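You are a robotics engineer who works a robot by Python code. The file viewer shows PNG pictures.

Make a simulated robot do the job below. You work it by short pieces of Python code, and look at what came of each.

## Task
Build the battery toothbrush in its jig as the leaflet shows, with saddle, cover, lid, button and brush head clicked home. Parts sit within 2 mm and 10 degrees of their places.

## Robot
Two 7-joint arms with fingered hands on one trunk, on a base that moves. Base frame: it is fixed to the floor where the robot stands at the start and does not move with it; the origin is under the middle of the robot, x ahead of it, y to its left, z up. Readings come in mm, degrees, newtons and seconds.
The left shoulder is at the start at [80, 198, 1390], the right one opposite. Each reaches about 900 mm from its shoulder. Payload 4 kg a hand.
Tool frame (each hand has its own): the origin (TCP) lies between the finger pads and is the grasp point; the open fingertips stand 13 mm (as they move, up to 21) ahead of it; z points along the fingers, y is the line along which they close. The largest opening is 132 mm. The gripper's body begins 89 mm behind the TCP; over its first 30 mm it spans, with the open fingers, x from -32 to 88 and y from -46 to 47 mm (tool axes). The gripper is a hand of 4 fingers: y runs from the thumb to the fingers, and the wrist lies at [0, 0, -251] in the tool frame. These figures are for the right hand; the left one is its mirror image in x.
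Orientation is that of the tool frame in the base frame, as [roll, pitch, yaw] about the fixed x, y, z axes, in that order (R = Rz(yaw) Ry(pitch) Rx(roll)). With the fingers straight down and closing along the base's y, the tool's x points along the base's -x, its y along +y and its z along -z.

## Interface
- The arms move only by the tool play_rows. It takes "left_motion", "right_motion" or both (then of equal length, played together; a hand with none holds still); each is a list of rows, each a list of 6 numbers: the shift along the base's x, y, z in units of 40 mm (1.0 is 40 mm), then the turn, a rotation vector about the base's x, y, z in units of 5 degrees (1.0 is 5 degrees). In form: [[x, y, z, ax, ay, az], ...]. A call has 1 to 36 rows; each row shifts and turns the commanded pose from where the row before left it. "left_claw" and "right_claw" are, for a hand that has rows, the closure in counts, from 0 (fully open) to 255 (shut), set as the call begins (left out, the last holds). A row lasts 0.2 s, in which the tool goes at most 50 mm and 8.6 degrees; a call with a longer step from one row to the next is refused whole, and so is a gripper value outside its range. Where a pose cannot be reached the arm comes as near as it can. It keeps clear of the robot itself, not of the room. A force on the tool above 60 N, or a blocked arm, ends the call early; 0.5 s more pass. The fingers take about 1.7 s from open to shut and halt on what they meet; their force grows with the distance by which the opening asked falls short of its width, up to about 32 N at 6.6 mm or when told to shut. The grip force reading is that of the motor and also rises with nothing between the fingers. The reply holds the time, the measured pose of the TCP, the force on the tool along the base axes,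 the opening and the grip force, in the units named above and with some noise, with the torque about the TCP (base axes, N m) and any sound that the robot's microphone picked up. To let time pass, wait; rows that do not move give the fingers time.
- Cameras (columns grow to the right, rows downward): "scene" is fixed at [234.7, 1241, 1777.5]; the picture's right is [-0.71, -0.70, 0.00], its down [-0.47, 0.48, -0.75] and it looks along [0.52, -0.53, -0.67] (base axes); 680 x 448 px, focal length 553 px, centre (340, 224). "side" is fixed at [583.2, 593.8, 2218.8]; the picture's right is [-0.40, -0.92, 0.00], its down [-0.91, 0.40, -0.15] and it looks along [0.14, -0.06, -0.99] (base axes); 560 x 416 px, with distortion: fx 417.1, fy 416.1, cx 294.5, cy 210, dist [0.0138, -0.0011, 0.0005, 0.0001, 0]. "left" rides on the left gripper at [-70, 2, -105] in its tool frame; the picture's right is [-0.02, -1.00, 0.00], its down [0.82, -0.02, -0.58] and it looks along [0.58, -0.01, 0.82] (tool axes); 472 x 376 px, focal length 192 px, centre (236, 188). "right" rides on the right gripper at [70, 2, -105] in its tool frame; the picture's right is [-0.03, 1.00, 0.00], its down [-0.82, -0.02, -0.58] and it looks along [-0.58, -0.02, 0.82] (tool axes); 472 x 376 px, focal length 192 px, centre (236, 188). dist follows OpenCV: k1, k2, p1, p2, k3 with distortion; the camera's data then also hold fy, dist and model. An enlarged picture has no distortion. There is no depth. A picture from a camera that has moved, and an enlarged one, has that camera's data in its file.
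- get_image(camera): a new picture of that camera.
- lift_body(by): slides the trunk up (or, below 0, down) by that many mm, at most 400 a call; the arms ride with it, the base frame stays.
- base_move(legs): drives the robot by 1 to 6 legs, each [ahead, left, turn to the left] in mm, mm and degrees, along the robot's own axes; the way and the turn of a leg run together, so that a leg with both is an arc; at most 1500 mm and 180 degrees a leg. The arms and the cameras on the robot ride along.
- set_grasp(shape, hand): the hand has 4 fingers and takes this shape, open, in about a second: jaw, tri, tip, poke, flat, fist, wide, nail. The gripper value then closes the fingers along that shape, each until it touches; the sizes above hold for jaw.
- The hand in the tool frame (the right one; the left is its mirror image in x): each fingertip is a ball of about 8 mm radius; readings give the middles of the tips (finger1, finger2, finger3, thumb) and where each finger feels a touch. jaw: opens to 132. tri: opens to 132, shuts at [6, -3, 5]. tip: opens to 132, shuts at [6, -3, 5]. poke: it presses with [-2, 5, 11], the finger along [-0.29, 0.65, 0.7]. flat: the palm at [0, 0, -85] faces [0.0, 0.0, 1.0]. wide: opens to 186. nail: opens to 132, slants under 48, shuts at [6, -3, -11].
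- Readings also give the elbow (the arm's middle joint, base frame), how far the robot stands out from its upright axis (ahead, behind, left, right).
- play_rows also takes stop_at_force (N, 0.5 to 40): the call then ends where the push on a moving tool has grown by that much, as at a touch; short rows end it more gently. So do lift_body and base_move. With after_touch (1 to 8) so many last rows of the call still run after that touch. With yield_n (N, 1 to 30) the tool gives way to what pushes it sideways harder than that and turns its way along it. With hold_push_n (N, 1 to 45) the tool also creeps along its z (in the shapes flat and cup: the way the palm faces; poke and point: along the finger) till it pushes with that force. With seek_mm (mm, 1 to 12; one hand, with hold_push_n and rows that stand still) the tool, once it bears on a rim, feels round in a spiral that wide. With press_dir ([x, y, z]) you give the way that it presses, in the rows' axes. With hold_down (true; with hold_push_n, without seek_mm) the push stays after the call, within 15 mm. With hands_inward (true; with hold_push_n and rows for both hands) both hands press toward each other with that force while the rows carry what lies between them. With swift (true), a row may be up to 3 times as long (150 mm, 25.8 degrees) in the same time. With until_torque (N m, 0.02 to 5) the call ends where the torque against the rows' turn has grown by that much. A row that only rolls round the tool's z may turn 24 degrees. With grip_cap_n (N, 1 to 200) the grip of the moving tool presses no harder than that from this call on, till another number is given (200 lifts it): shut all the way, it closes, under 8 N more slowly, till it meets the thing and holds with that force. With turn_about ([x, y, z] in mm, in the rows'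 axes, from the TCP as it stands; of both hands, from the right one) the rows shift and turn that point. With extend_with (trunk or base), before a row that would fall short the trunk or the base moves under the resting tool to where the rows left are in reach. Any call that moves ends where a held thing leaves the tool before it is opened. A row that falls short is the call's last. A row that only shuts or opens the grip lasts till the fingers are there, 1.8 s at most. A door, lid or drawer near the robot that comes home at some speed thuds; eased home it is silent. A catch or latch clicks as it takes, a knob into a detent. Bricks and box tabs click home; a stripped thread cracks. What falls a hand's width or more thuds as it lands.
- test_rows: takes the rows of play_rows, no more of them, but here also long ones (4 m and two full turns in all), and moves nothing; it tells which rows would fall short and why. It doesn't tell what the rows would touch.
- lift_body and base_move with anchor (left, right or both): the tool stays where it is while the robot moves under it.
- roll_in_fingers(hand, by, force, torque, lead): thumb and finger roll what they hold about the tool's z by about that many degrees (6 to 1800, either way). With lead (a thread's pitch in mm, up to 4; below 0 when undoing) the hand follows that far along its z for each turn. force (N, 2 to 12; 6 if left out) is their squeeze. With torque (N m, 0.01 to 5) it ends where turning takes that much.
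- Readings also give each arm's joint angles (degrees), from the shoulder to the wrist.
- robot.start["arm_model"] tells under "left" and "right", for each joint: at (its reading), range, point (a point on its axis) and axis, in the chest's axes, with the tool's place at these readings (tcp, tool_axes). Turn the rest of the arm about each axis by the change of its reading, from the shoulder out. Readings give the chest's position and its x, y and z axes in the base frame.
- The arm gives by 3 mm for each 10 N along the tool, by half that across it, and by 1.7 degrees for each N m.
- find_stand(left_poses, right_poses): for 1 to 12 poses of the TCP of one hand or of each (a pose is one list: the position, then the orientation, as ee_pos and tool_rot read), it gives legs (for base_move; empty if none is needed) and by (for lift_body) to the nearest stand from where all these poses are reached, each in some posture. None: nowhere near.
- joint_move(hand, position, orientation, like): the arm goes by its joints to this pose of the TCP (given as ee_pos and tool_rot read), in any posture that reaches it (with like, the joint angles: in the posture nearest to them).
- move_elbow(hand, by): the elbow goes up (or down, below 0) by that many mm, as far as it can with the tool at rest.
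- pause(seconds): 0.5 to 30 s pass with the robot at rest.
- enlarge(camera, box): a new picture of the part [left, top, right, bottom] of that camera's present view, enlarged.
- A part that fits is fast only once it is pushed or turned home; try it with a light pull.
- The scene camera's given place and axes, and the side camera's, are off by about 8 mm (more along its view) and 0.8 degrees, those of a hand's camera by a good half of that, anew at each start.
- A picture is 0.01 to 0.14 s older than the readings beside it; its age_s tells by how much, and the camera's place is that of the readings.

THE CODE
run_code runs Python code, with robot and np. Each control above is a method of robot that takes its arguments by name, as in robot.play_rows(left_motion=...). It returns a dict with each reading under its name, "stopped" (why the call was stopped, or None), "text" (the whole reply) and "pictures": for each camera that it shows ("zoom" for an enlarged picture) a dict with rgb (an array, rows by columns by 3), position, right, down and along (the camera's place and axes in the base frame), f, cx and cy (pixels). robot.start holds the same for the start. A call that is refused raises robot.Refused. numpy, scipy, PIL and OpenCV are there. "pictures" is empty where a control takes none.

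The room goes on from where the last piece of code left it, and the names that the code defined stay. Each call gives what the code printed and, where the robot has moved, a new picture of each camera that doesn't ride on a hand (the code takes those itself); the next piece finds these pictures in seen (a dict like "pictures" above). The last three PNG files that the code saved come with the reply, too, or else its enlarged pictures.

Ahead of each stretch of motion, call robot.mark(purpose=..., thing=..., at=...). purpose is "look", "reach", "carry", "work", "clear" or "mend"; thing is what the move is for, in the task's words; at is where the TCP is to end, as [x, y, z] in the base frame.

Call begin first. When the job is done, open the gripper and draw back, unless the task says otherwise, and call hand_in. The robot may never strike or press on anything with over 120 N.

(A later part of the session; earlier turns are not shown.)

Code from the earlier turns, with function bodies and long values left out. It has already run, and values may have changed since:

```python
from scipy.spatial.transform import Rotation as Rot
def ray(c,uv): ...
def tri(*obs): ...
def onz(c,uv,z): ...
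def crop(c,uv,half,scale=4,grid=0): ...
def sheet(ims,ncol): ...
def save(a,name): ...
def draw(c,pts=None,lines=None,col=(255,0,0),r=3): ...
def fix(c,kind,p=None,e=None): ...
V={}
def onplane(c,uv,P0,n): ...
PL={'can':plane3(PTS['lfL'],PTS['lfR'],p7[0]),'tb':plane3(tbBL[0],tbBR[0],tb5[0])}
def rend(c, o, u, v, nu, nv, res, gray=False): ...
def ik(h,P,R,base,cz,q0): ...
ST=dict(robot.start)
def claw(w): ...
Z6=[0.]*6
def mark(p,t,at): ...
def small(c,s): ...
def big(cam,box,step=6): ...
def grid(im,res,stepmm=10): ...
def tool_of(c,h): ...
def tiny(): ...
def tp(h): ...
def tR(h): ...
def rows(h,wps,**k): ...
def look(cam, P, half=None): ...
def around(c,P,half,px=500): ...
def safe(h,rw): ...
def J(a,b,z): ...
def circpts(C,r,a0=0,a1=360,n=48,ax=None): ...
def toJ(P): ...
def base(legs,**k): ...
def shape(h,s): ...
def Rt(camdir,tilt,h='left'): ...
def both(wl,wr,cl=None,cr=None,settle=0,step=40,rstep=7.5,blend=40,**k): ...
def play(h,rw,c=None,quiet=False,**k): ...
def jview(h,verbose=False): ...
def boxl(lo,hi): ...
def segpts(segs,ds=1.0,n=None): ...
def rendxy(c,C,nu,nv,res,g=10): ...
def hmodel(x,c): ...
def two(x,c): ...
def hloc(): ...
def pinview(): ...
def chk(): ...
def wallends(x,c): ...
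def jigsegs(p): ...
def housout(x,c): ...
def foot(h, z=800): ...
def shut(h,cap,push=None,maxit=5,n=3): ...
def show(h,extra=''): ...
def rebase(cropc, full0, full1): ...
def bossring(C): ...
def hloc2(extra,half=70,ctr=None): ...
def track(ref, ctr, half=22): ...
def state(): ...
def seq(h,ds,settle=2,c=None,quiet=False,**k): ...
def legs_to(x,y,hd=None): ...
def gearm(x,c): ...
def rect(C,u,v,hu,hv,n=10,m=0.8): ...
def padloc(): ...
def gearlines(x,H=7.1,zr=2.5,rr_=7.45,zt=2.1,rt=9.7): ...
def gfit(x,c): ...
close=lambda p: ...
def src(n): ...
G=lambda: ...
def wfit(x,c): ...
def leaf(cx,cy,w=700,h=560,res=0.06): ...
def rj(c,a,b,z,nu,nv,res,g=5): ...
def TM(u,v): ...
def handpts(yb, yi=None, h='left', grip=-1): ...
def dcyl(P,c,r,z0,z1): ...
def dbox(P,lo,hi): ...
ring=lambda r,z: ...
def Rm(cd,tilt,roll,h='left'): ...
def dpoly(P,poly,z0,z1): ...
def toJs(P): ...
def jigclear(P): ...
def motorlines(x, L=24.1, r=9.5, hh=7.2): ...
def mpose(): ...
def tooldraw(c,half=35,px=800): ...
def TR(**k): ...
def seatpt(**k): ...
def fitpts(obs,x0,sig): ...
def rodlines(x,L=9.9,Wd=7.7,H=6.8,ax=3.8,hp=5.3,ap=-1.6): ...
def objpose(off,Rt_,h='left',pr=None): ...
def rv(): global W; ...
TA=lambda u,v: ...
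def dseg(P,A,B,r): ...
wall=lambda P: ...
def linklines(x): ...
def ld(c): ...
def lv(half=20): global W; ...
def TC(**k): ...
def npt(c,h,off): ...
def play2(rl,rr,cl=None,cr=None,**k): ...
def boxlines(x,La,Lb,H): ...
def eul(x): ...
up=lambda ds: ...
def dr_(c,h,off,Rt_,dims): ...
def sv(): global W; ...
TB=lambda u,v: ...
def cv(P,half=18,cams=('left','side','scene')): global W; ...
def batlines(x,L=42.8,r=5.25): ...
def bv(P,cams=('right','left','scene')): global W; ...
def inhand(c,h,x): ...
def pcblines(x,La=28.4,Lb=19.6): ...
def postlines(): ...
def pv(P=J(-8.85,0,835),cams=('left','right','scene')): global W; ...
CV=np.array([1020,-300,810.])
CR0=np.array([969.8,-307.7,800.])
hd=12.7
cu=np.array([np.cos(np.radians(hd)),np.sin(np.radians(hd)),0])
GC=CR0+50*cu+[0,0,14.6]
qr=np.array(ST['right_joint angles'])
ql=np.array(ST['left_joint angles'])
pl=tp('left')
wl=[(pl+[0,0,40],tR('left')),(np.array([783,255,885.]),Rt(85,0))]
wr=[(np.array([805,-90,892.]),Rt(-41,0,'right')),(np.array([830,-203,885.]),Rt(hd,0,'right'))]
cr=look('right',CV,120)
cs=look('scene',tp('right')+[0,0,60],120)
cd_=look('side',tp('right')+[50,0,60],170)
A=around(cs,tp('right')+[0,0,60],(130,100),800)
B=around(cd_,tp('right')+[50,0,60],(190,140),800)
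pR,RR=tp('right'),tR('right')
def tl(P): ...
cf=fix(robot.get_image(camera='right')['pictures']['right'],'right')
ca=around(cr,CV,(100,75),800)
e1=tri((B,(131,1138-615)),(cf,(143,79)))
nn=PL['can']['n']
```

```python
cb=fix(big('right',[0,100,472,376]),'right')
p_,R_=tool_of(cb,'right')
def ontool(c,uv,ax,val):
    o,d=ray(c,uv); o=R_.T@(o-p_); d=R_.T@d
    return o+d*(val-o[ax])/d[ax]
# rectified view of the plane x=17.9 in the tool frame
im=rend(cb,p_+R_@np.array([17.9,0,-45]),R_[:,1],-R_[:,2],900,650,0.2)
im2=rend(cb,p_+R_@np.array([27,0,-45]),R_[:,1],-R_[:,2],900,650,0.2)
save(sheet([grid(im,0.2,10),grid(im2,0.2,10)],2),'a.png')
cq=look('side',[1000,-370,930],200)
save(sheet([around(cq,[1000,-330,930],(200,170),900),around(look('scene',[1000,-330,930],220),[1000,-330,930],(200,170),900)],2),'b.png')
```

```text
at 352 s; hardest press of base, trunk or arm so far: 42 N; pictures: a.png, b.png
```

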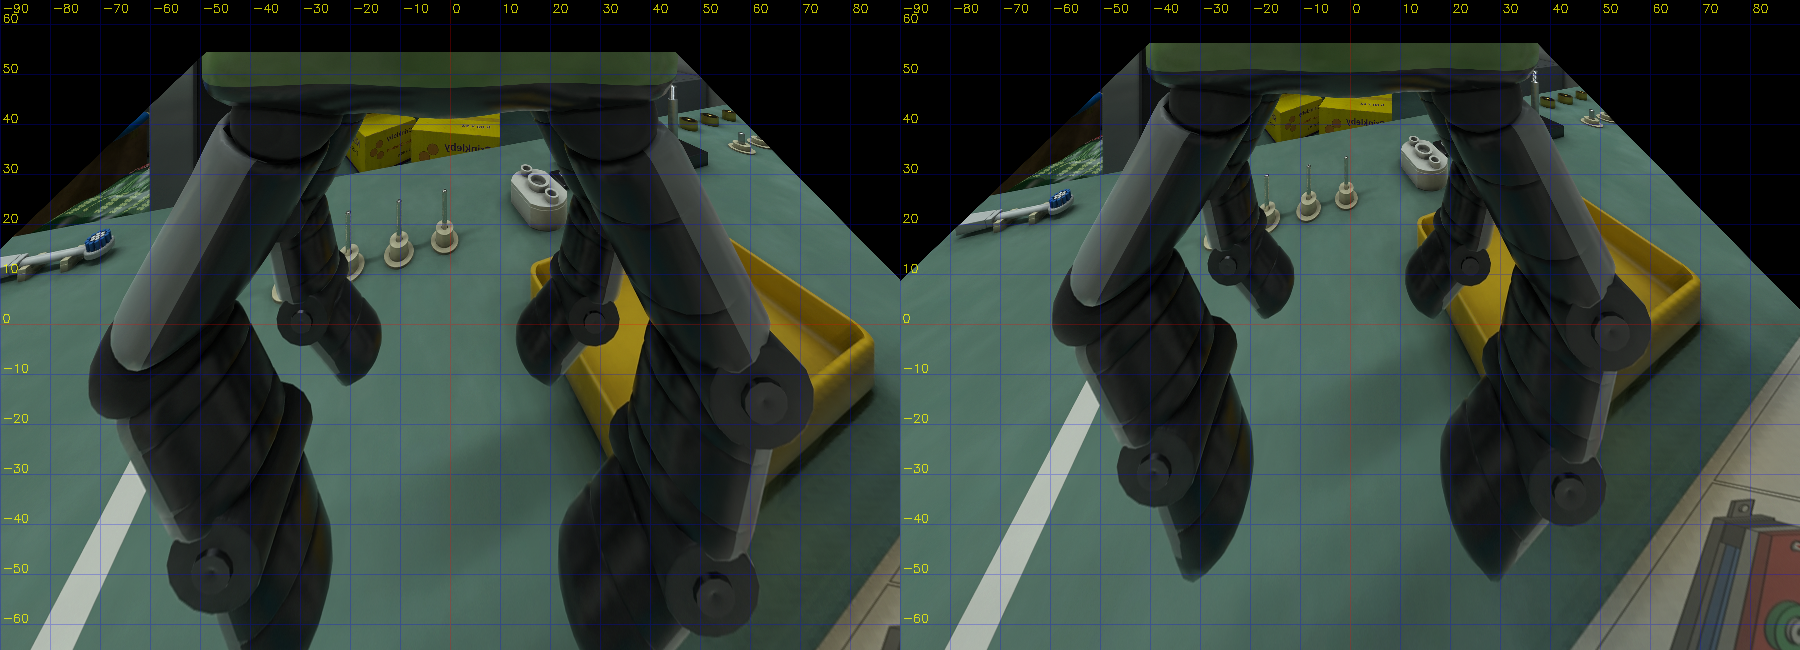

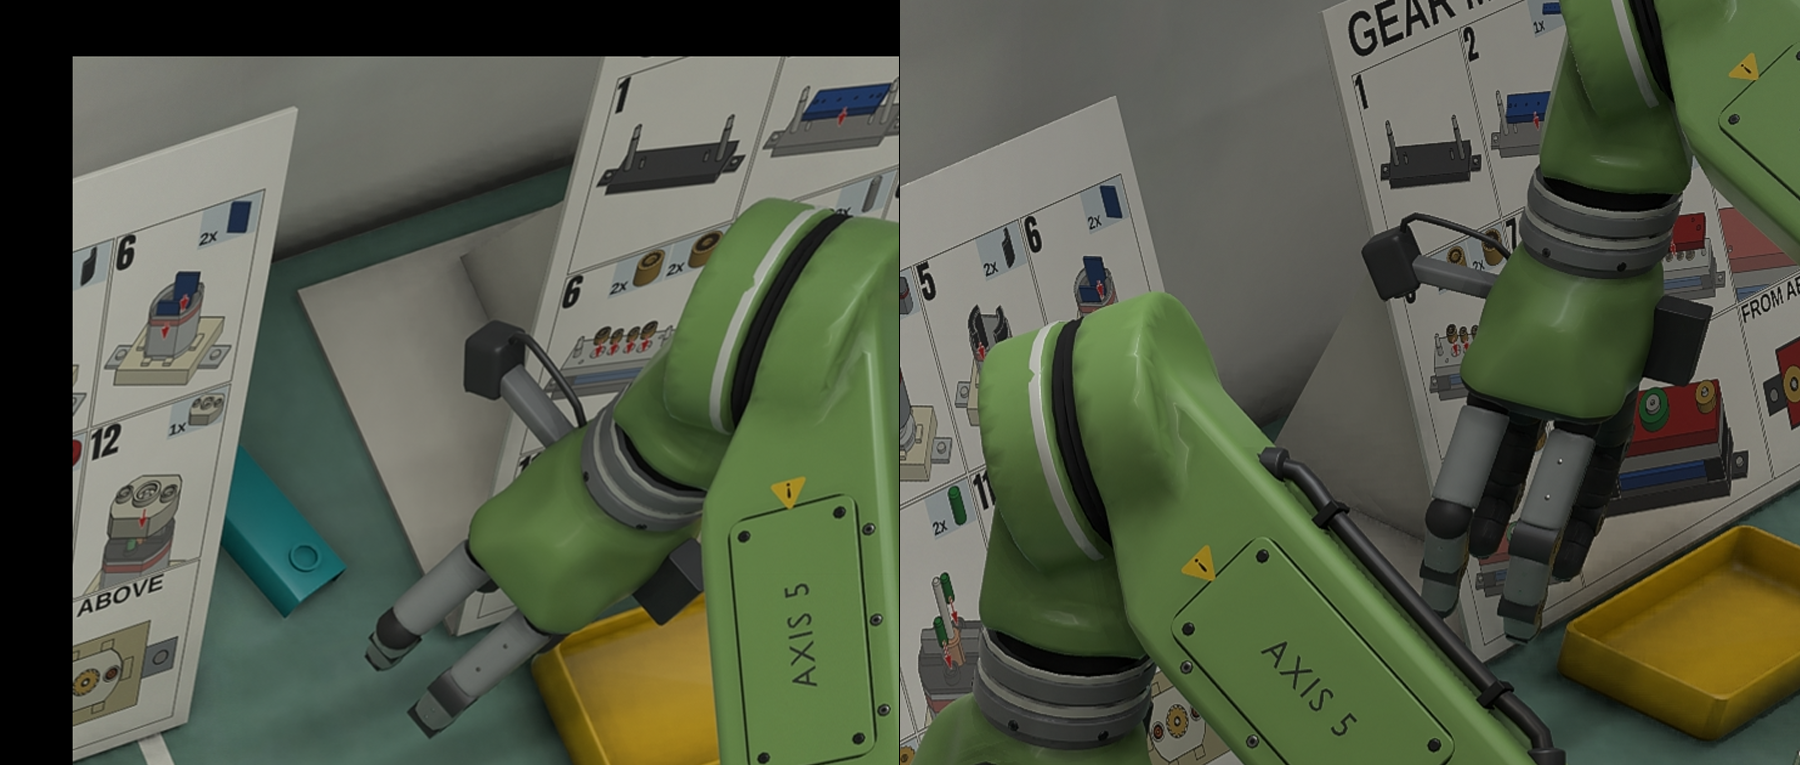

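```python
ct=fix(big('right',[0,0,472,160]),'right')
print(ct['rgb'].shape)
k=1700/ct['rgb'].shape[1]
ct2=crop(ct,(ct['rgb'].shape[1]/2,ct['rgb'].shape[0]/2),(ct['rgb'].shape[1]/2,ct['rgb'].shape[0]/2),k)
nn=np.array(PL['can']['n']); vv=np.array(PL['can']['v'])
E1=np.array([937.2,-218.9,801.]); E2=np.array([922,-361.6,801.])
save(draw(ct2,None,[[E1,E1+vv*110],[E2,E2+vv*110]]),'a.png'); print(vv,nn)
```

```text
(964, 2835, 3)
[ 0.5  -0.04  0.86] [-0.86  0.07  0.5 ]
at 352 s; hardest press of base, trunk or arm so far: 42 N; pictures: a.png
```

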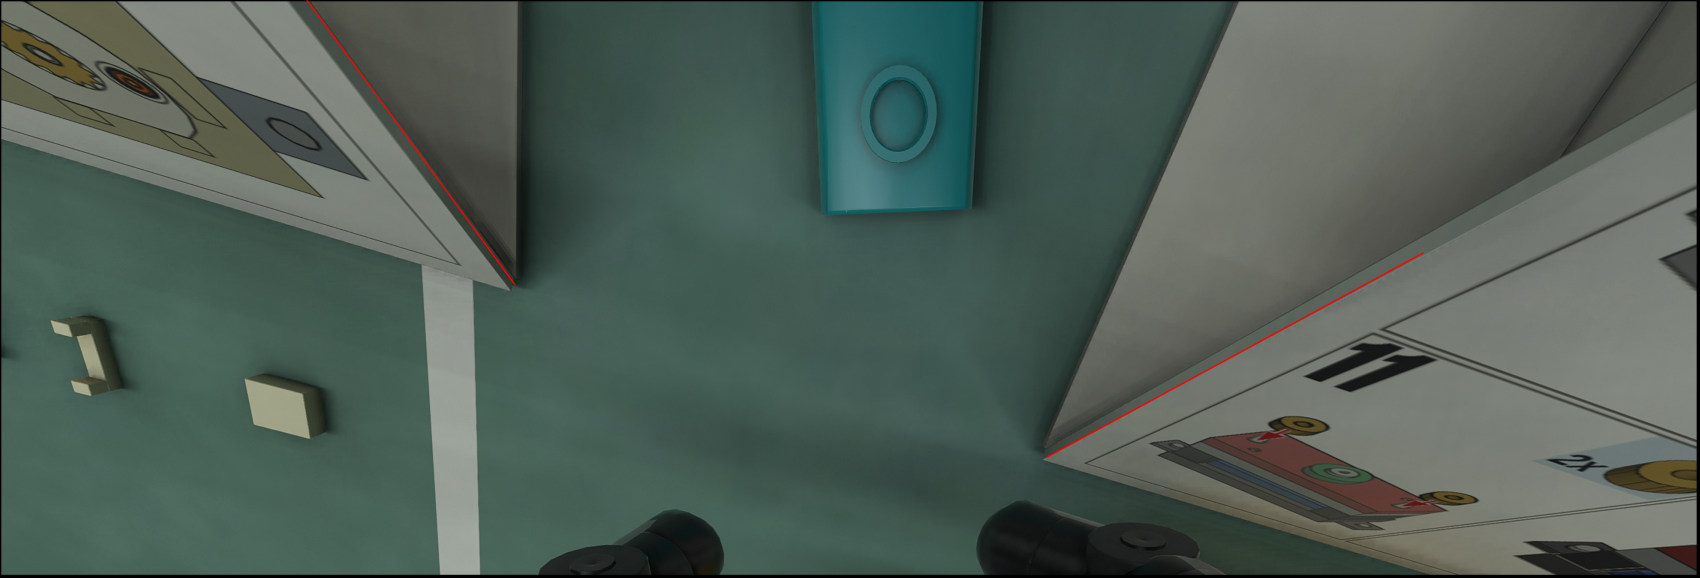

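```python
def jawpts(w):
    yb=w/2+8; out=[]; th=np.linspace(0,2*np.pi,16,endpoint=False)
    for sx in(-1,1):
        for sy in(-1,1):
            ym=(59 if (sx==1 and sy==-1) else 52.5)+0.45*(yb-30.7)
            ch=[(yb,5,8,8),(yb+13.3,-12,8,10.5),(ym,-46.5,10 if (sx==1 and sy==-1) else 8.5,10.5),(29,-92,11,10.5)]
            for k in range(3):
                for s in np.linspace(0,1,8):
                    y,z,r,hw=np.array(ch[k])*(1-s)+np.array(ch[k+1])*s
                    for xx in(-hw,0,hw): out.append(np.c_[np.full(16,17.9*sx+xx),sy*(y+r*np.cos(th)),z+r*np.sin(th)])
    out.append(np.array([[x,y,z] for x in np.linspace(-35,35,8) for y in np.linspace(-47,47,8) for z in np.arange(-89,-160,-10)]))
    out.append(np.array([[x,y,z] for x in np.linspace(35,95,8) for y in np.linspace(-20,24,5) for z in np.arange(-100,-150,-10)]))
    out.append(np.array([[x,y,z] for x in np.linspace(-62,-35,4) for y in np.linspace(-30,30,5) for z in np.arange(-95,-150,-10)]))
    out.append(np.array([[50*np.cos(t),50*np.sin(t),z] for t in th for z in np.arange(-130,-310,-8)]))
    return np.vstack(out)
uu=np.cross(vv,nn); uu*=np.sign(uu[1])   # along the bench, toward +y
def dleaf(Q,E,s):
    d=Q-E; a=d@uu*s; b=d@vv; c=d@nn
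    return np.sqrt(np.maximum(-a,0)**2+np.maximum(b-300,0)**2+np.maximum(np.maximum(c-1.5,-c-3.5),0)**2)
def gapclear(P,R,w):
    Q=P+jawpts(w)@R.T
    return round(dleaf(Q,E1,1).min(),1),round(dleaf(Q,E2,-1).min(),1)
def along(h,rw,f,sub=2):
    P,R=tp(h),tR(h); out=[]
    for r in rw:
        r=np.array(r)
        for i in range(sub):
            P=P+r[:3]*40/sub; R=Rot.from_rotvec(np.radians(5*r[3:]/sub)).as_matrix()@R
            out.append(np.r_[P,f(P,R)])
    return np.array(out)
for yaw in(-5,0,5,12.7):
    for x in range(920,1030,10):
        best=max((min(gapclear(np.array([x,y,845.]),Rt(yaw,0,'right'),32)),y) for y in np.arange(-312,-280,2.))
        print(yaw,x,best,end=' | ')
    print()
tiny()
```

```text
-5 920 (np.float64(25.4), np.float64(-290.0)) | -5 930 (np.float64(19.5), np.float64(-292.0)) | -5 940 (np.float64(13.5), np.float64(-294.0)) | -5 950 (np.float64(9.7), np.float64(-296.0)) | -5 960 (np.float64(9.0), np.float64(-296.0)) | -5 970 (np.float64(9.5), np.float64(-298.0)) | -5 980 (np.float64(9.2), np.float64(-298.0)) | -5 990 (np.float64(11.2), np.float64(-298.0)) | -5 1000 (np.float64(13.5), np.float64(-296.0)) | -5 1010 (np.float64(12.9), np.float64(-298.0)) | -5 1020 (np.float64(14.2), np.float64(-298.0)) | 
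0 920 (np.float64(25.9), np.float64(-288.0)) | 0 930 (np.float64(20.2), np.float64(-290.0)) | 0 940 (np.float64(14.5), np.float64(-292.0)) | 0 950 (np.float64(10.4), np.float64(-298.0)) | 0 960 (np.float64(8.7), np.float64(-298.0)) | 0 970 (np.float64(8.8), np.float64(-298.0)) | 0 980 (np.float64(8.8), np.float64(-298.0)) | 0 990 (np.float64(8.8), np.float64(-298.0)) | 0 1000 (np.float64(11.8), np.float64(-296.0)) | 0 1010 (np.float64(12.7), np.float64(-296.0)) | 0 1020 (np.float64(14.9), np.float64(-298.0)) | 
5 920 (np.float64(27.4), np.float64(-288.0)) | 5 930 (np.float64(22.0), np.float64(-290.0)) | 5 940 (np.float64(16.7), np.float64(-294.0)) | 5 950 (np.float64(12.5), np.float64(-296.0)) | 5 960 (np.float64(8.8), np.float64(-300.0)) | 5 970 (np.float64(8.1), np.float64(-300.0)) | 5 980 (np.float64(7.8), np.float64(-300.0)) | 5 990 (np.float64(8.1), np.float64(-298.0)) | 5 1000 (np.float64(8.0), np.float64(-296.0)) | 5 1010 (np.float64(12.9), np.float64(-294.0)) | 5 1020 (np.float64(16.2), np.float64(-296.0)) | 
12.7 920 (np.float64(25.7), np.float64(-290.0)) | 12.7 930 (np.float64(23.7), np.float64(-290.0)) | 12.7 940 (np.float64(19.9), np.float64(-292.0)) | 12.7 950 (np.float64(15.1), np.float64(-296.0)) | 12.7 960 (np.float64(11.2), np.float64(-298.0)) | 12.7 970 (np.float64(7.4), np.float64(-300.0)) | 12.7 980 (np.float64(5.6), np.float64(-300.0)) | 12.7 990 (np.float64(5.3), np.float64(-298.0)) | 12.7 1000 (np.float64(7.5), np.float64(-298.0)) | 12.7 1010 (np.float64(11.3), np.float64(-300.0)) | 12.7 1020 (np.float64(16.4), np.float64(-298.0)) |
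at 352 s; hardest press of base, trunk or arm so far: 42 N; pictures: z.png
```

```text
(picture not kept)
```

```python
wps=[(np.array([935,-297,858.]),Rt(1,0,'right')),(np.array([1000,-297.5,845.]),Rt(2,0,'right')),(np.array([1018.4,-296.7,840.]),Rt(hd,0,'right'))]
rw=rows('right',wps,step=16,rstep=6,blend=12)
cc=along('right',rw,lambda P,R:gapclear(P,R,20)); print(len(rw),cc[:,3:].min(0)); 
print(gapclear(GC+[0,0,25],Rt(hd,0,'right'),44),gapclear(GC,Rt(hd,0,'right'),44))
assert cc[:,3:].min()>9 and safe('right',rw)
play('right',rw+[Z6]*2,c=claw(18))
def coverlines(x,L=107.2,w=16.2,H=15.3):
    R=eul(x); o=x[:3]; P=lambda a,b,z:o+R@np.array([a,b,z])
    bot=[P(0,w,0),P(78,w,0),P(L,7.5,0),P(L,-7.5,0),P(78,-w,0),P(0,-w,0)]
    rear=[P(0,w,0),P(0,w,12),P(0,w-4,H),P(0,-w+4,H),P(0,-w,12),P(0,-w,0)]
    return [bot,rear,[P(0,w,12),P(78,w,12)],[P(0,-w,12),P(78,-w,12)],list(circpts(P(16.2,0,17),5.5,0,360,24,(R[:,0],R[:,1]))[0]),list(circpts(P(16.2,0,17),7.5,0,360,24,(R[:,0],R[:,1]))[0])]
xc=np.r_[CR0,hd,0,0]
cr=look('right',CV,140); cs=look('scene',CV,100); cd_=look('side',CV,100)
Wc=[around(cr,CV+[10,0,0],(50,70),640),around(cs,CV+[0,0,20],(70,98),560),around(cd_,CV+[0,0,20],(70,98),560)]
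save(sheet([draw(c,None,coverlines(xc)) for c in Wc],3)[:,:1900],'a.png')
```

```text
11 [ 9.6 11.7]
(np.float64(15.2), np.float64(17.5)) (np.float64(15.4), np.float64(17.5))
r t 354.4 P [1018.39 -296.42  839.51] rpy [179.9    0.25  12.83] F [-0.2, -0.8, 0.1] T [0.02, 0.05, 0.0] w 19.5 g 0.1 stop: None 
   > right_mean force: [0.35, -0.02, 0.0]
at 354 s; hardest press of base, trunk or arm so far: 42 N; pictures: scene, side, a.png
```

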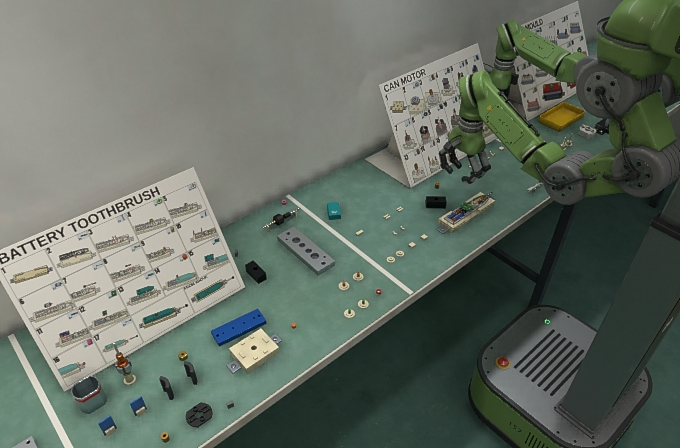

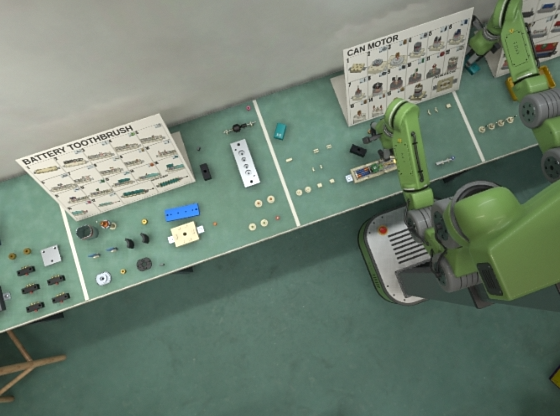

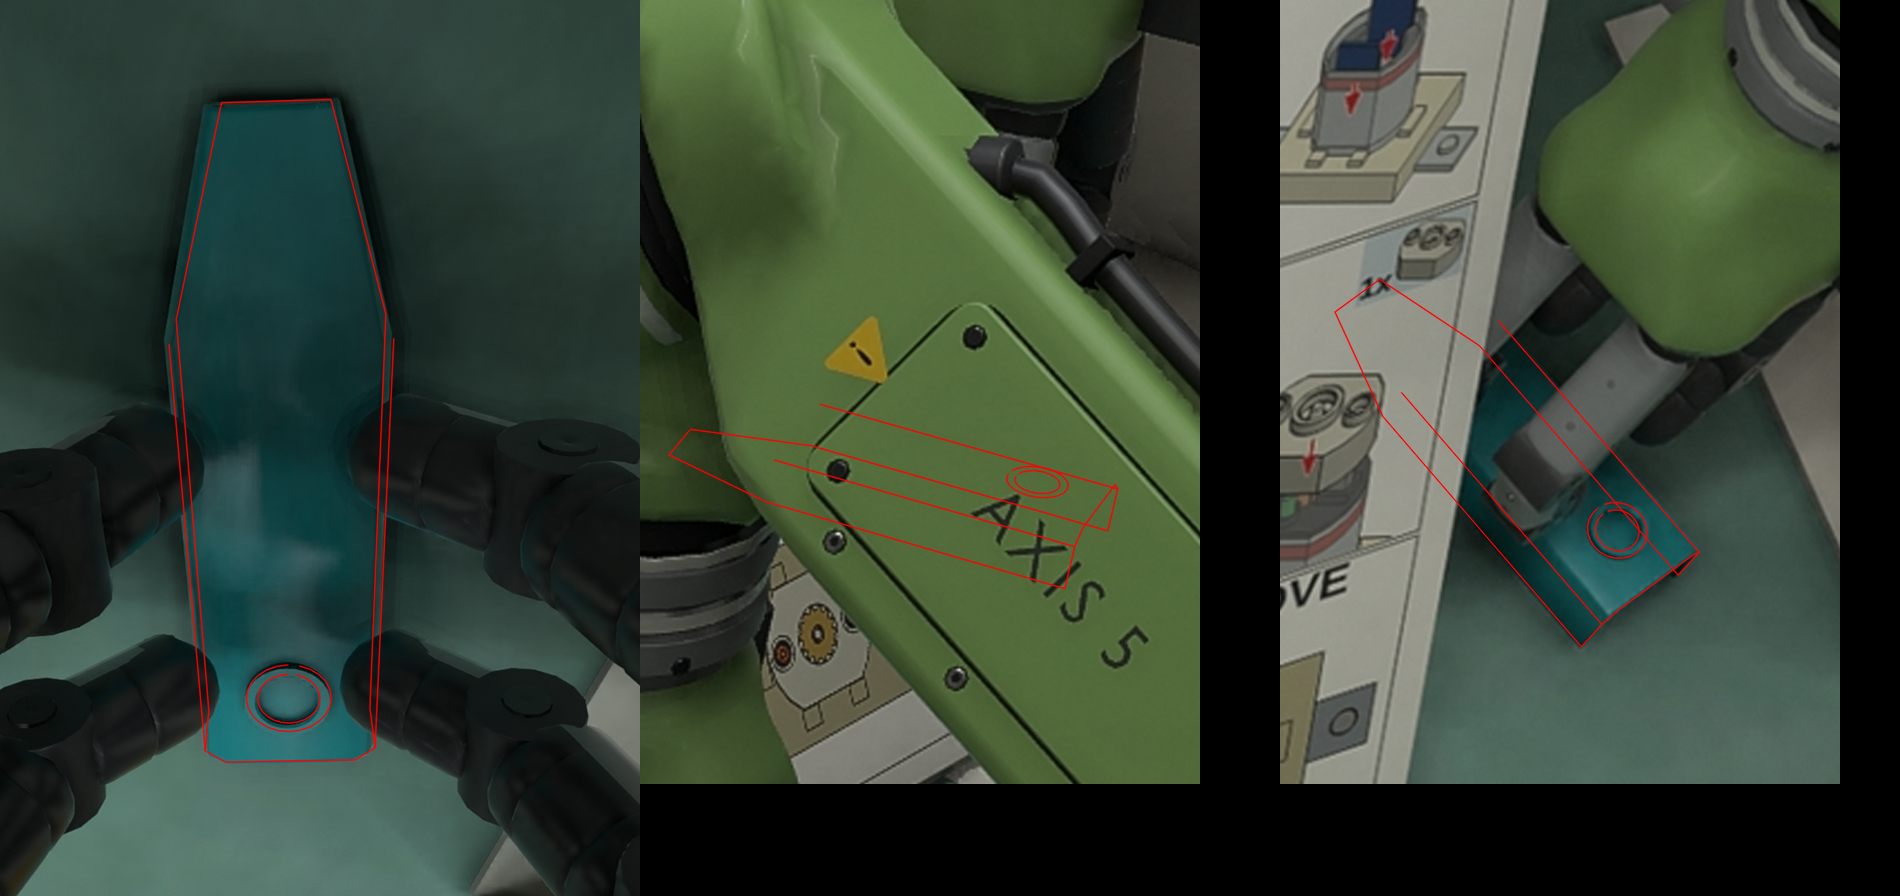

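```python
V['Rcov']=cr
pc,Rc=tool_of(cr,'right'); print(pc)
d=np.array([1018.5,-296.3,815.0])-(0.6*pc+0.4*tp('right')); print(d)
seq('right',[[d[0],d[1],-1.5],[0,0,-4],[0,0,(d[2]+8.5)/2],[0,0,(d[2]+8.5)/2],[0,0,-3]],settle=2,c=claw(44),stop_at_force=4)
print(ST['right_fingertips'])
cr=look('right',CV,140); cd_=look('side',CV,100)
Wc=[around(cr,CV+[10,0,0],(50,70),640),around(cd_,CV+[0,0,20],(70,98),560)]
save(sheet([draw(c,None,coverlines(xc)) for c in Wc],2),'a.png')
```

```text
[1018.86 -296.5   839.01]
[ -0.17   0.17 -24.21]
r t 356.2 P [1017.59 -295.7   815.44] rpy [-179.97    0.08   12.79] F [0.9, -0.8, 0.1] T [0.02, 0.01, 0.0] w 44.4 g 0.1 stop: None 
   > right_mean force: [-0.11, -0.19, 0.08]
[[17.7, 29.2, 6.5], [-18.0, 29.9, 5.1], [-17.7, -29.3, 5.6], [18.0, -30.3, 5.0]]
at 356 s; hardest press of base, trunk or arm so far: 42 N; pictures: scene, side, a.png
```

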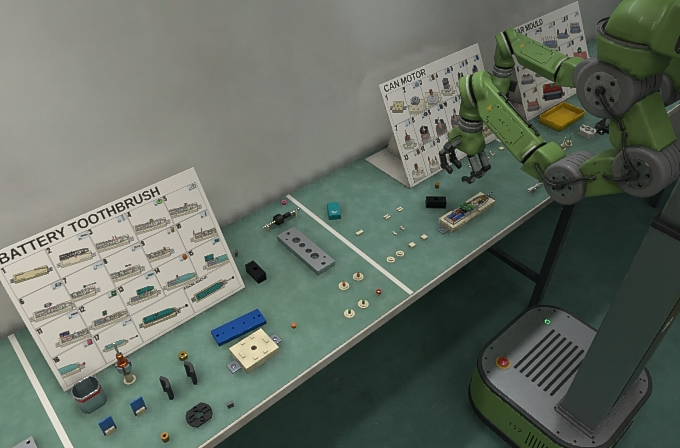

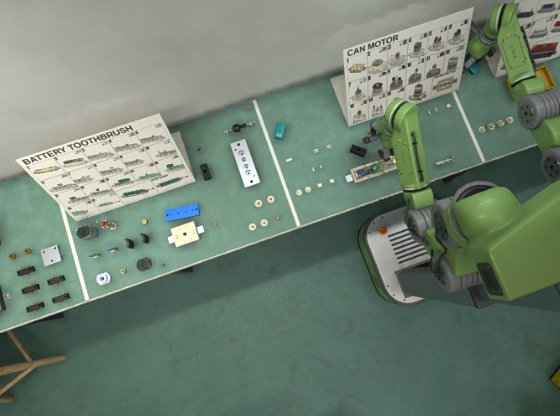

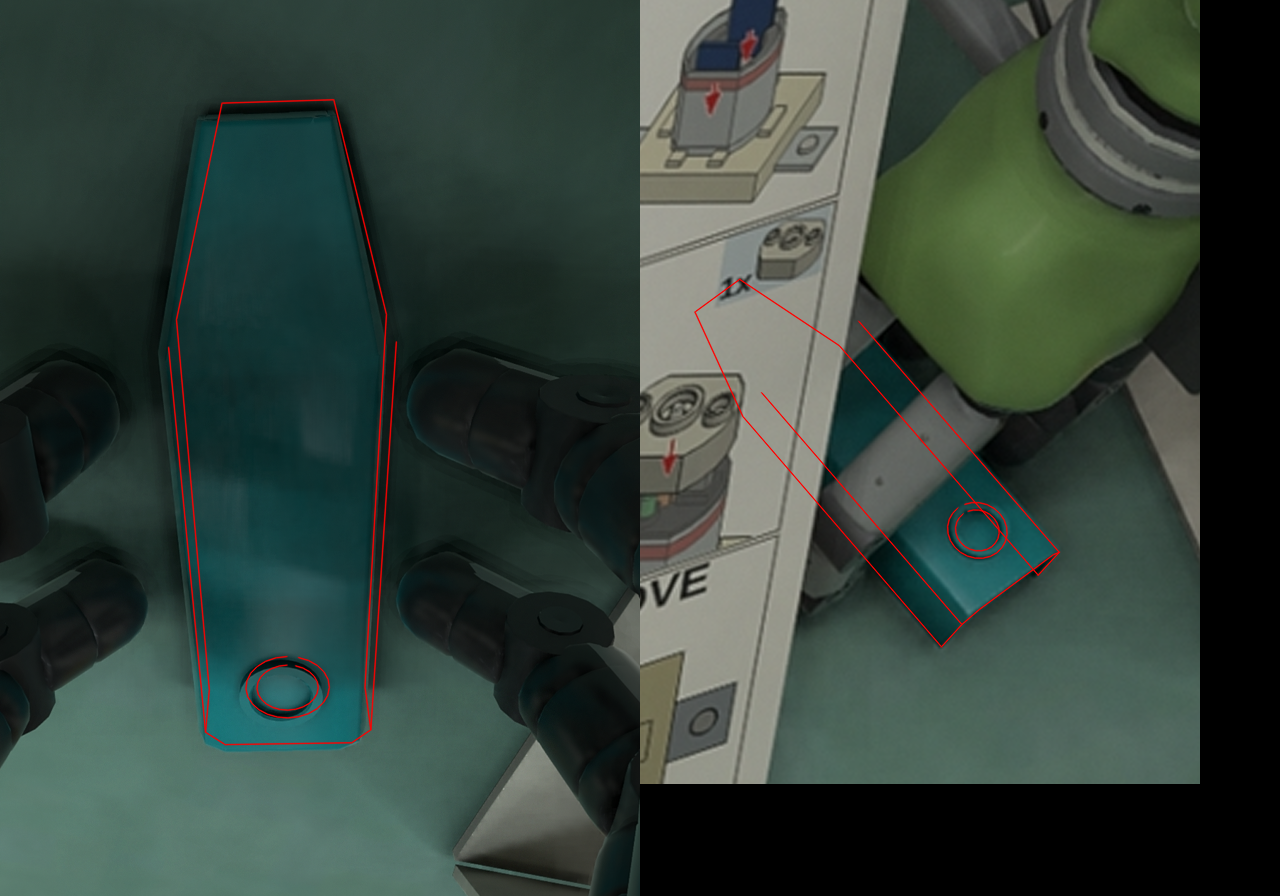

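```python
play('right',[Z6]*4,c=255,grip_cap_n=12)
print(ST['right_fingertips'])
cr0=look('right',CV,140); V['Rcov0']=cr0
print(tool_of(cr0,'right')[0])
assert 28<ST['right_width']<35
mark('carry','cover',J(25,0,837))
seq('right',[[0,0,5],[0,0,10],[0,0,10]],settle=1)
cr=look('right',CV+[0,0,25],140); cd_=look('side',CV+[0,0,25],100)
Wc=[around(cr0,CV+[10,0,0],(50,70),640),around(cr,CV+[10,0,25],(50,70),640),around(cd_,CV+[0,0,30],(70,98),560)]
save(sheet(Wc,3)[:,:1850],'a.png')
```

```text
r t 357.6 P [1017.31 -295.48  815.4 ] rpy [-179.95    0.11   12.78] F [-0.5, 0.6, -0.1] T [0.02, 0.01, -0.02] w 29.1 g 11.6 stop: None 
   > right_mean force: [-0.06, 0.0, 0.15]
   > right_touch: [[17.4, 16.2, 5.5], [-19.2, 16.2, 5.5], [-17.8, -16.0, 4.9], [18.9, -17.0, 5.0]]
[[19.4, 21.2, 5.2], [-17.8, 22.0, 5.1], [-18.3, -22.4, 5.1], [18.2, -22.2, 5.0]]
[1016.66 -295.53  815.13]
r t 358.6 P [1016.86 -295.95  840.09] rpy [179.91   0.14  12.76] F [-0.2, 0.4, -0.5] T [0.0, -0.03, -0.04] w 29.2 g 12.3 stop: None 
   > right_touch: [[18.4, 16.4, 4.8], [-19.5, 17.5, 4.4], [-18.1, -16.1, 4.6], [18.9, -17.0, 4.8]]
at 359 s; hardest press of base, trunk or arm so far: 42 N; pictures: scene, side, a.png
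```

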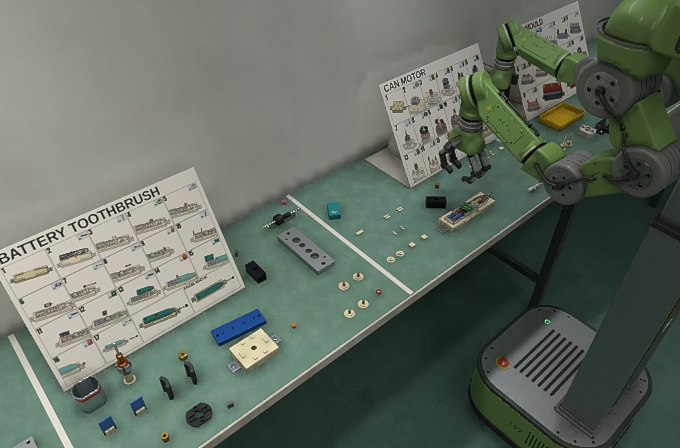

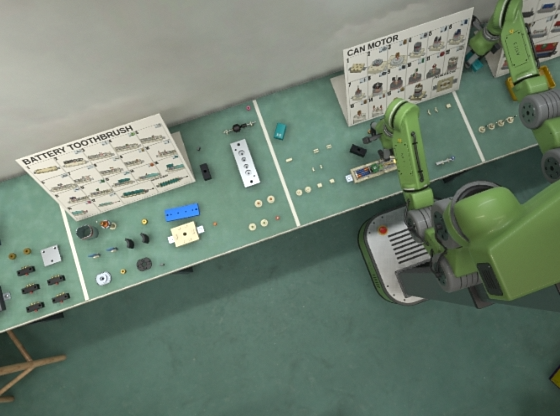

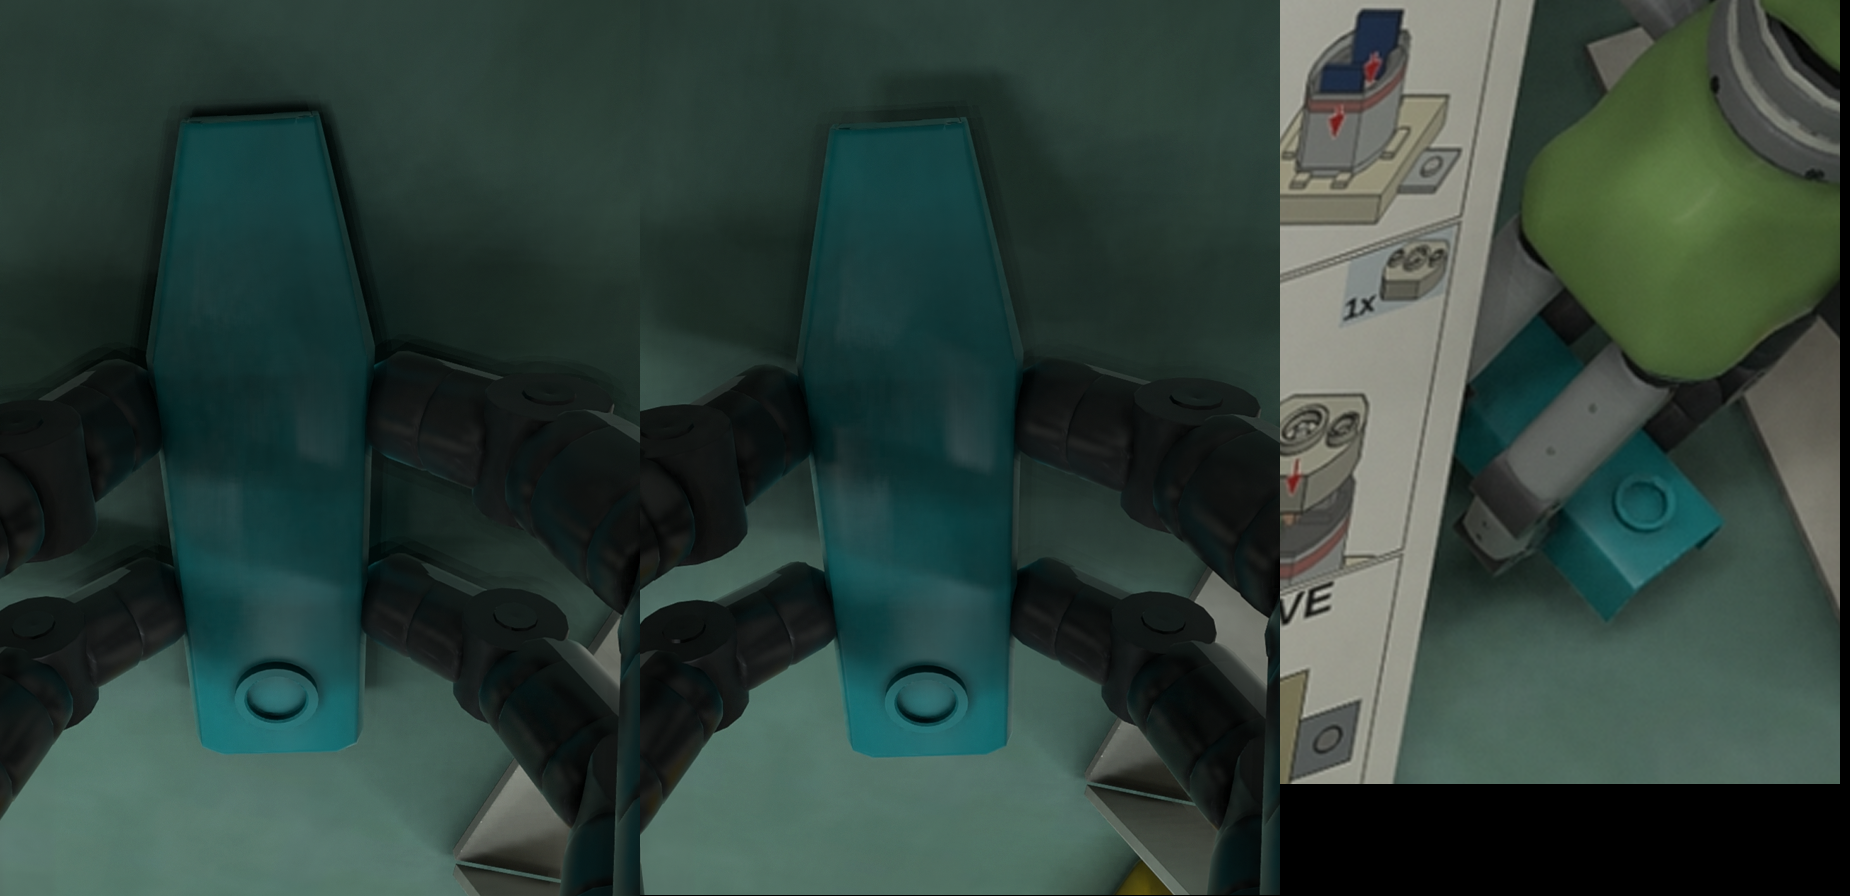

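```python
wps=[(np.array([1002,-297.7,845.]),Rt(1,0,'right')),(np.array([935,-297,858.]),Rt(-2,0,'right')),(np.array([880,-285,875.]),Rt(-14,0,'right')),(np.array([848,-170,880.]),Rt(-58,0,'right')),(np.array([829,-38,868.]),Rt(-94.84,0,'right'))]
rw1=rows('right',wps[:2],step=16,rstep=6,blend=8)
rw=rows('right',wps,step=22,rstep=7.5,blend=10)
def cl2(P,R):
    Q=P+np.array([[x,y,z] for x in(-50,28,57) for y in(-16,16) for z in(0,15)])@R.T
    return gapclear(P,R,30)+(round(dleaf(Q,E1,1).min(),1),round(dleaf(Q,E2,-1).min(),1))
cc=along('right',rw,cl2); print(len(rw),cc[:,3:].min(0)); print(np.round(cc[:16],1))
print(robot.test_rows(right_motion=rw)['text'][:100])
tiny()
```

```text
21 [ 8.1 10.  52.4 46. ]
[[1015.3 -296.1  840.6   15.1   18.1   69.2   46. ]
 [1013.6 -296.3  841.2   15.1   16.7   68.3   46. ]
 [1009.1 -296.8  842.6   14.1   12.5   66.2   46.4]
 [1004.5 -297.2  844.    13.1   10.    64.2   47.7]
 [ 996.1 -297.4  845.9    9.2   10.4   63.4   48.3]
 [ 987.8 -297.5  847.8    8.1   11.4   63.4   49.1]
 [ 977.1 -297.4  849.8    8.1   12.    66.1   50.7]
 [ 966.4 -297.3  851.9    8.2   11.7   62.7   54.3]
 [ 955.9 -297.2  854.    10.7   11.5   60.5   56.4]
 [ 945.5 -297.   856.    17.4   12.4   59.8   52.8]
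 [ 935.  -295.8  858.7   24.6   18.9   59.9   51.6]
 [ 924.5 -294.6  861.3   31.9   25.6   60.3   51.2]
 [ 914.2 -292.4  864.5   38.6   33.3   60.9   50.6]
 [ 903.9 -290.2  867.6   45.7   42.7   61.8   49.7]
 [ 894.7 -287.2  870.4   51.7   50.4   62.4   50.2]
 [ 885.4 -284.3  873.2   58.    57.2   64.3   52.7]]
every row is in reach
right fingertips at the last pose, as now bent (base frame): [[807.0, -54.0, 8
at 359 s; hardest press of base, trunk or arm so far: 42 N; pictures: scene, side, z.png
```

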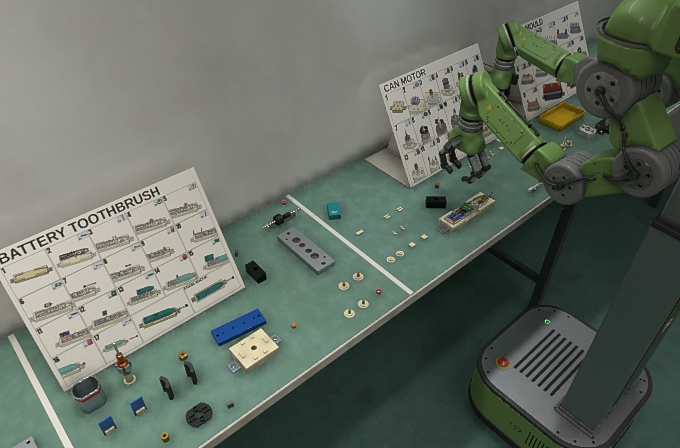

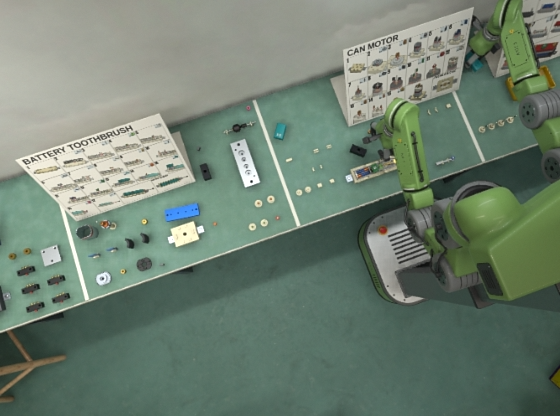

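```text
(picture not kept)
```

```python
wps[0]=(np.array([1003,-297.9,845.]),Rt(1,0,'right')); wps[1]=(np.array([935,-298.5,858.]),Rt(-2,0,'right'))
rw=rows('right',wps,step=22,rstep=7.5,blend=10)
r=play('right',rw)
assert not r['stopped']
base(legs_to(405,190))
cr=jview('right',True); cl=jview('left',True)
P=tp('right')+[0,0,-12]
cs=look('scene',P,80)
save(sheet([around(cr,P,(50,75),600),around(cl,P,(50,75),600),around(cs,P,(66,99),600)],3),'a.png')
print(toJ(tp('right')),ST['right_width'],ST['right_joint angles'],ST['left_joint angles'])
```

```text
r t 363.9 P [829.3  -37.87 867.8 ] rpy [179.89  -0.08 -94.68] F [0.5, 0.0, 0.3] T [-0.02, -0.03, -0.02] w 29.2 g 12.4 stop: None 
   > right_touch: [[17.8, 15.9, 5.1], [-19.1, 16.4, 4.6], [-18.6, -15.3, 5.6], [18.4, -17.3, 4.9]]
base [404.9, 193.4, -4.0] None L [815.39 339.34 885.38] R [793.12 153.19 868.7 ]
loc right [-0.11 -0.58  0.19 -0.09  0.04  0.19] (226, 0.93, 0.14)
loc left [-0.74 -0.49  0.3   0.13  0.03  0.05] (274, 0.91, 0.25)
[ 24.16   0.32 868.62] 29.2 [-31.6, -23.1, 63.2, 74.4, 115.7, 152.6, -32.0] [-3.6, -41.6, 80.3, 74.0, 60.3, -148.0, -116.8]
at 366 s; hardest press of base, trunk or arm so far: 42 N; pictures: scene, side, a.png
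```

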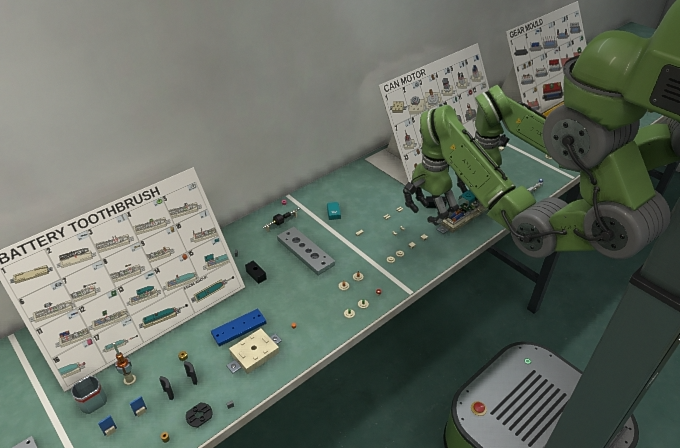

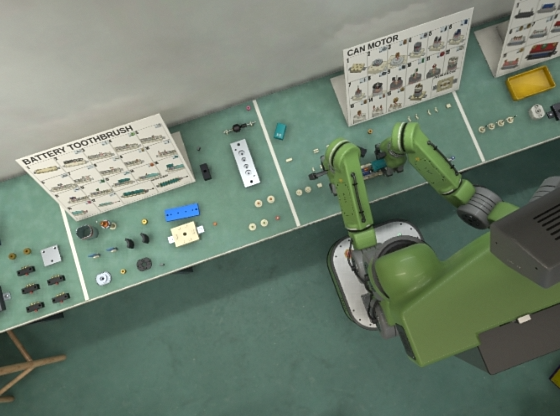

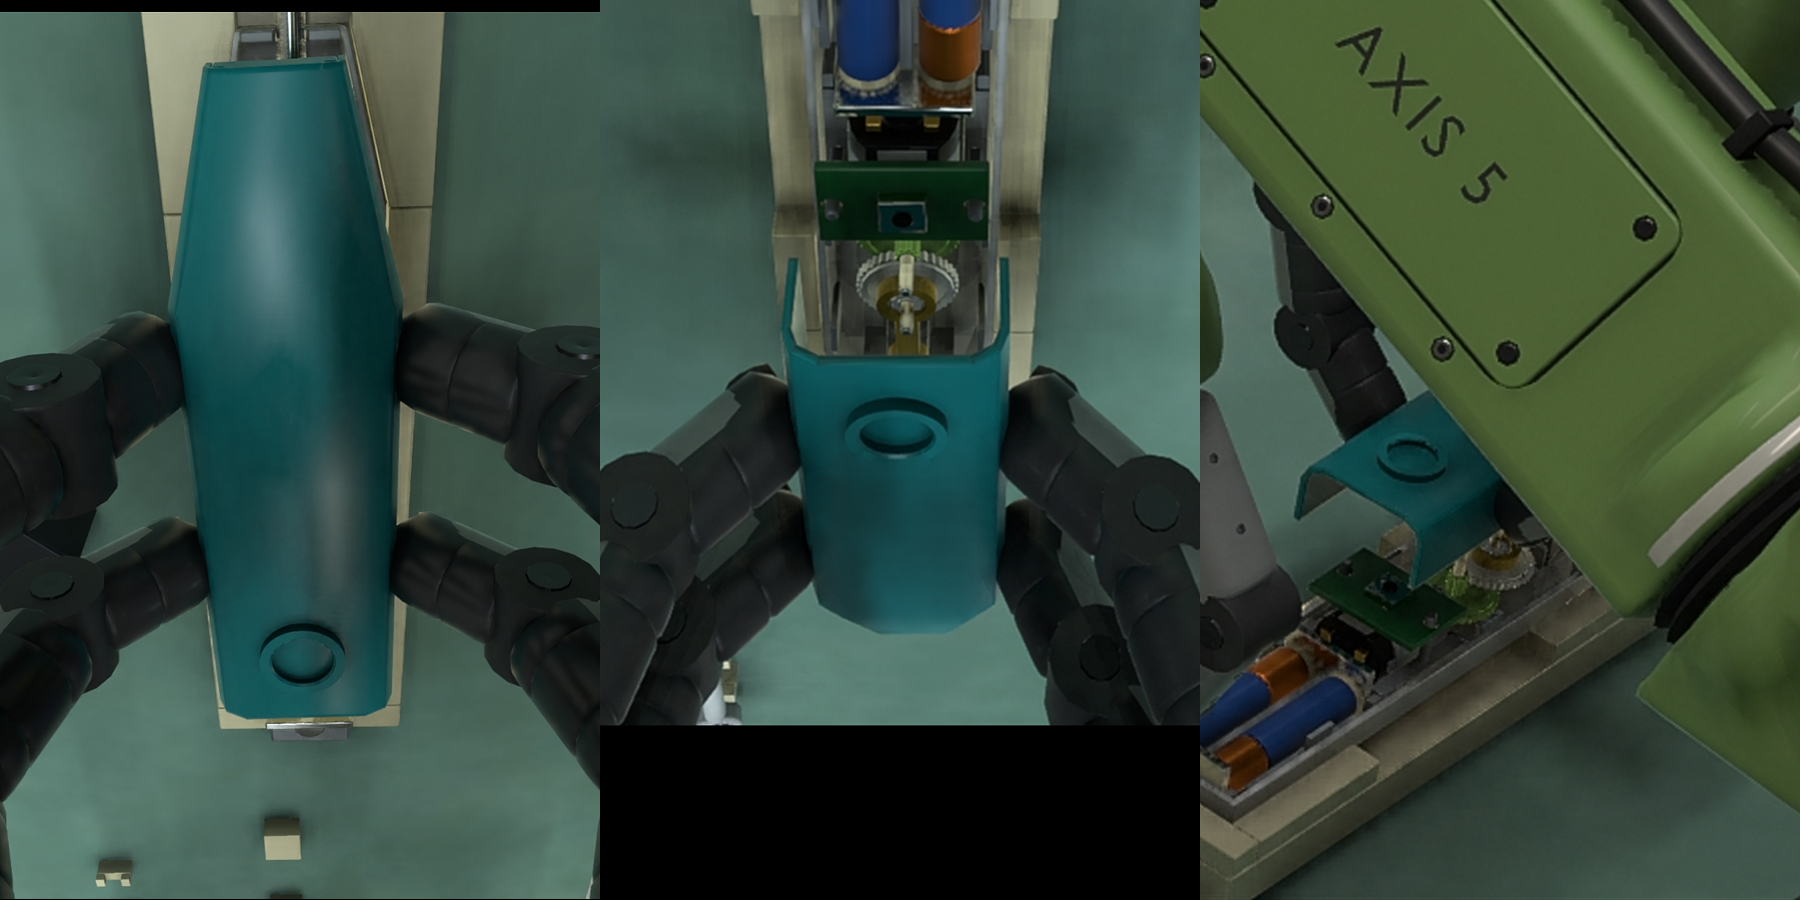

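```python
pR,RR=tp('right'),tR('right')
xc0=np.r_[J(-24.5,0.3,853.6),265.3,0,0]
Wr1=around(cr,J(80,0,858),(22,16),800); Wr2=around(cr,J(-15,0,868),(22,16),800); Wl1=around(cl,J(-20,0,862),(22,20),800); Wr3=around(cr,J(54,0,865),(22,16),800)
save(sheet([Wr1,Wr2,Wl1,Wr3],2),'a.png'); print([w['rgb'].shape for w in (Wr1,Wr2,Wl1,Wr3)])
```

```text
[(581, 800, 3), (581, 800, 3), (727, 800, 3), (581, 800, 3)]
at 366 s; hardest press of base, trunk or arm so far: 42 N; pictures: a.png
```

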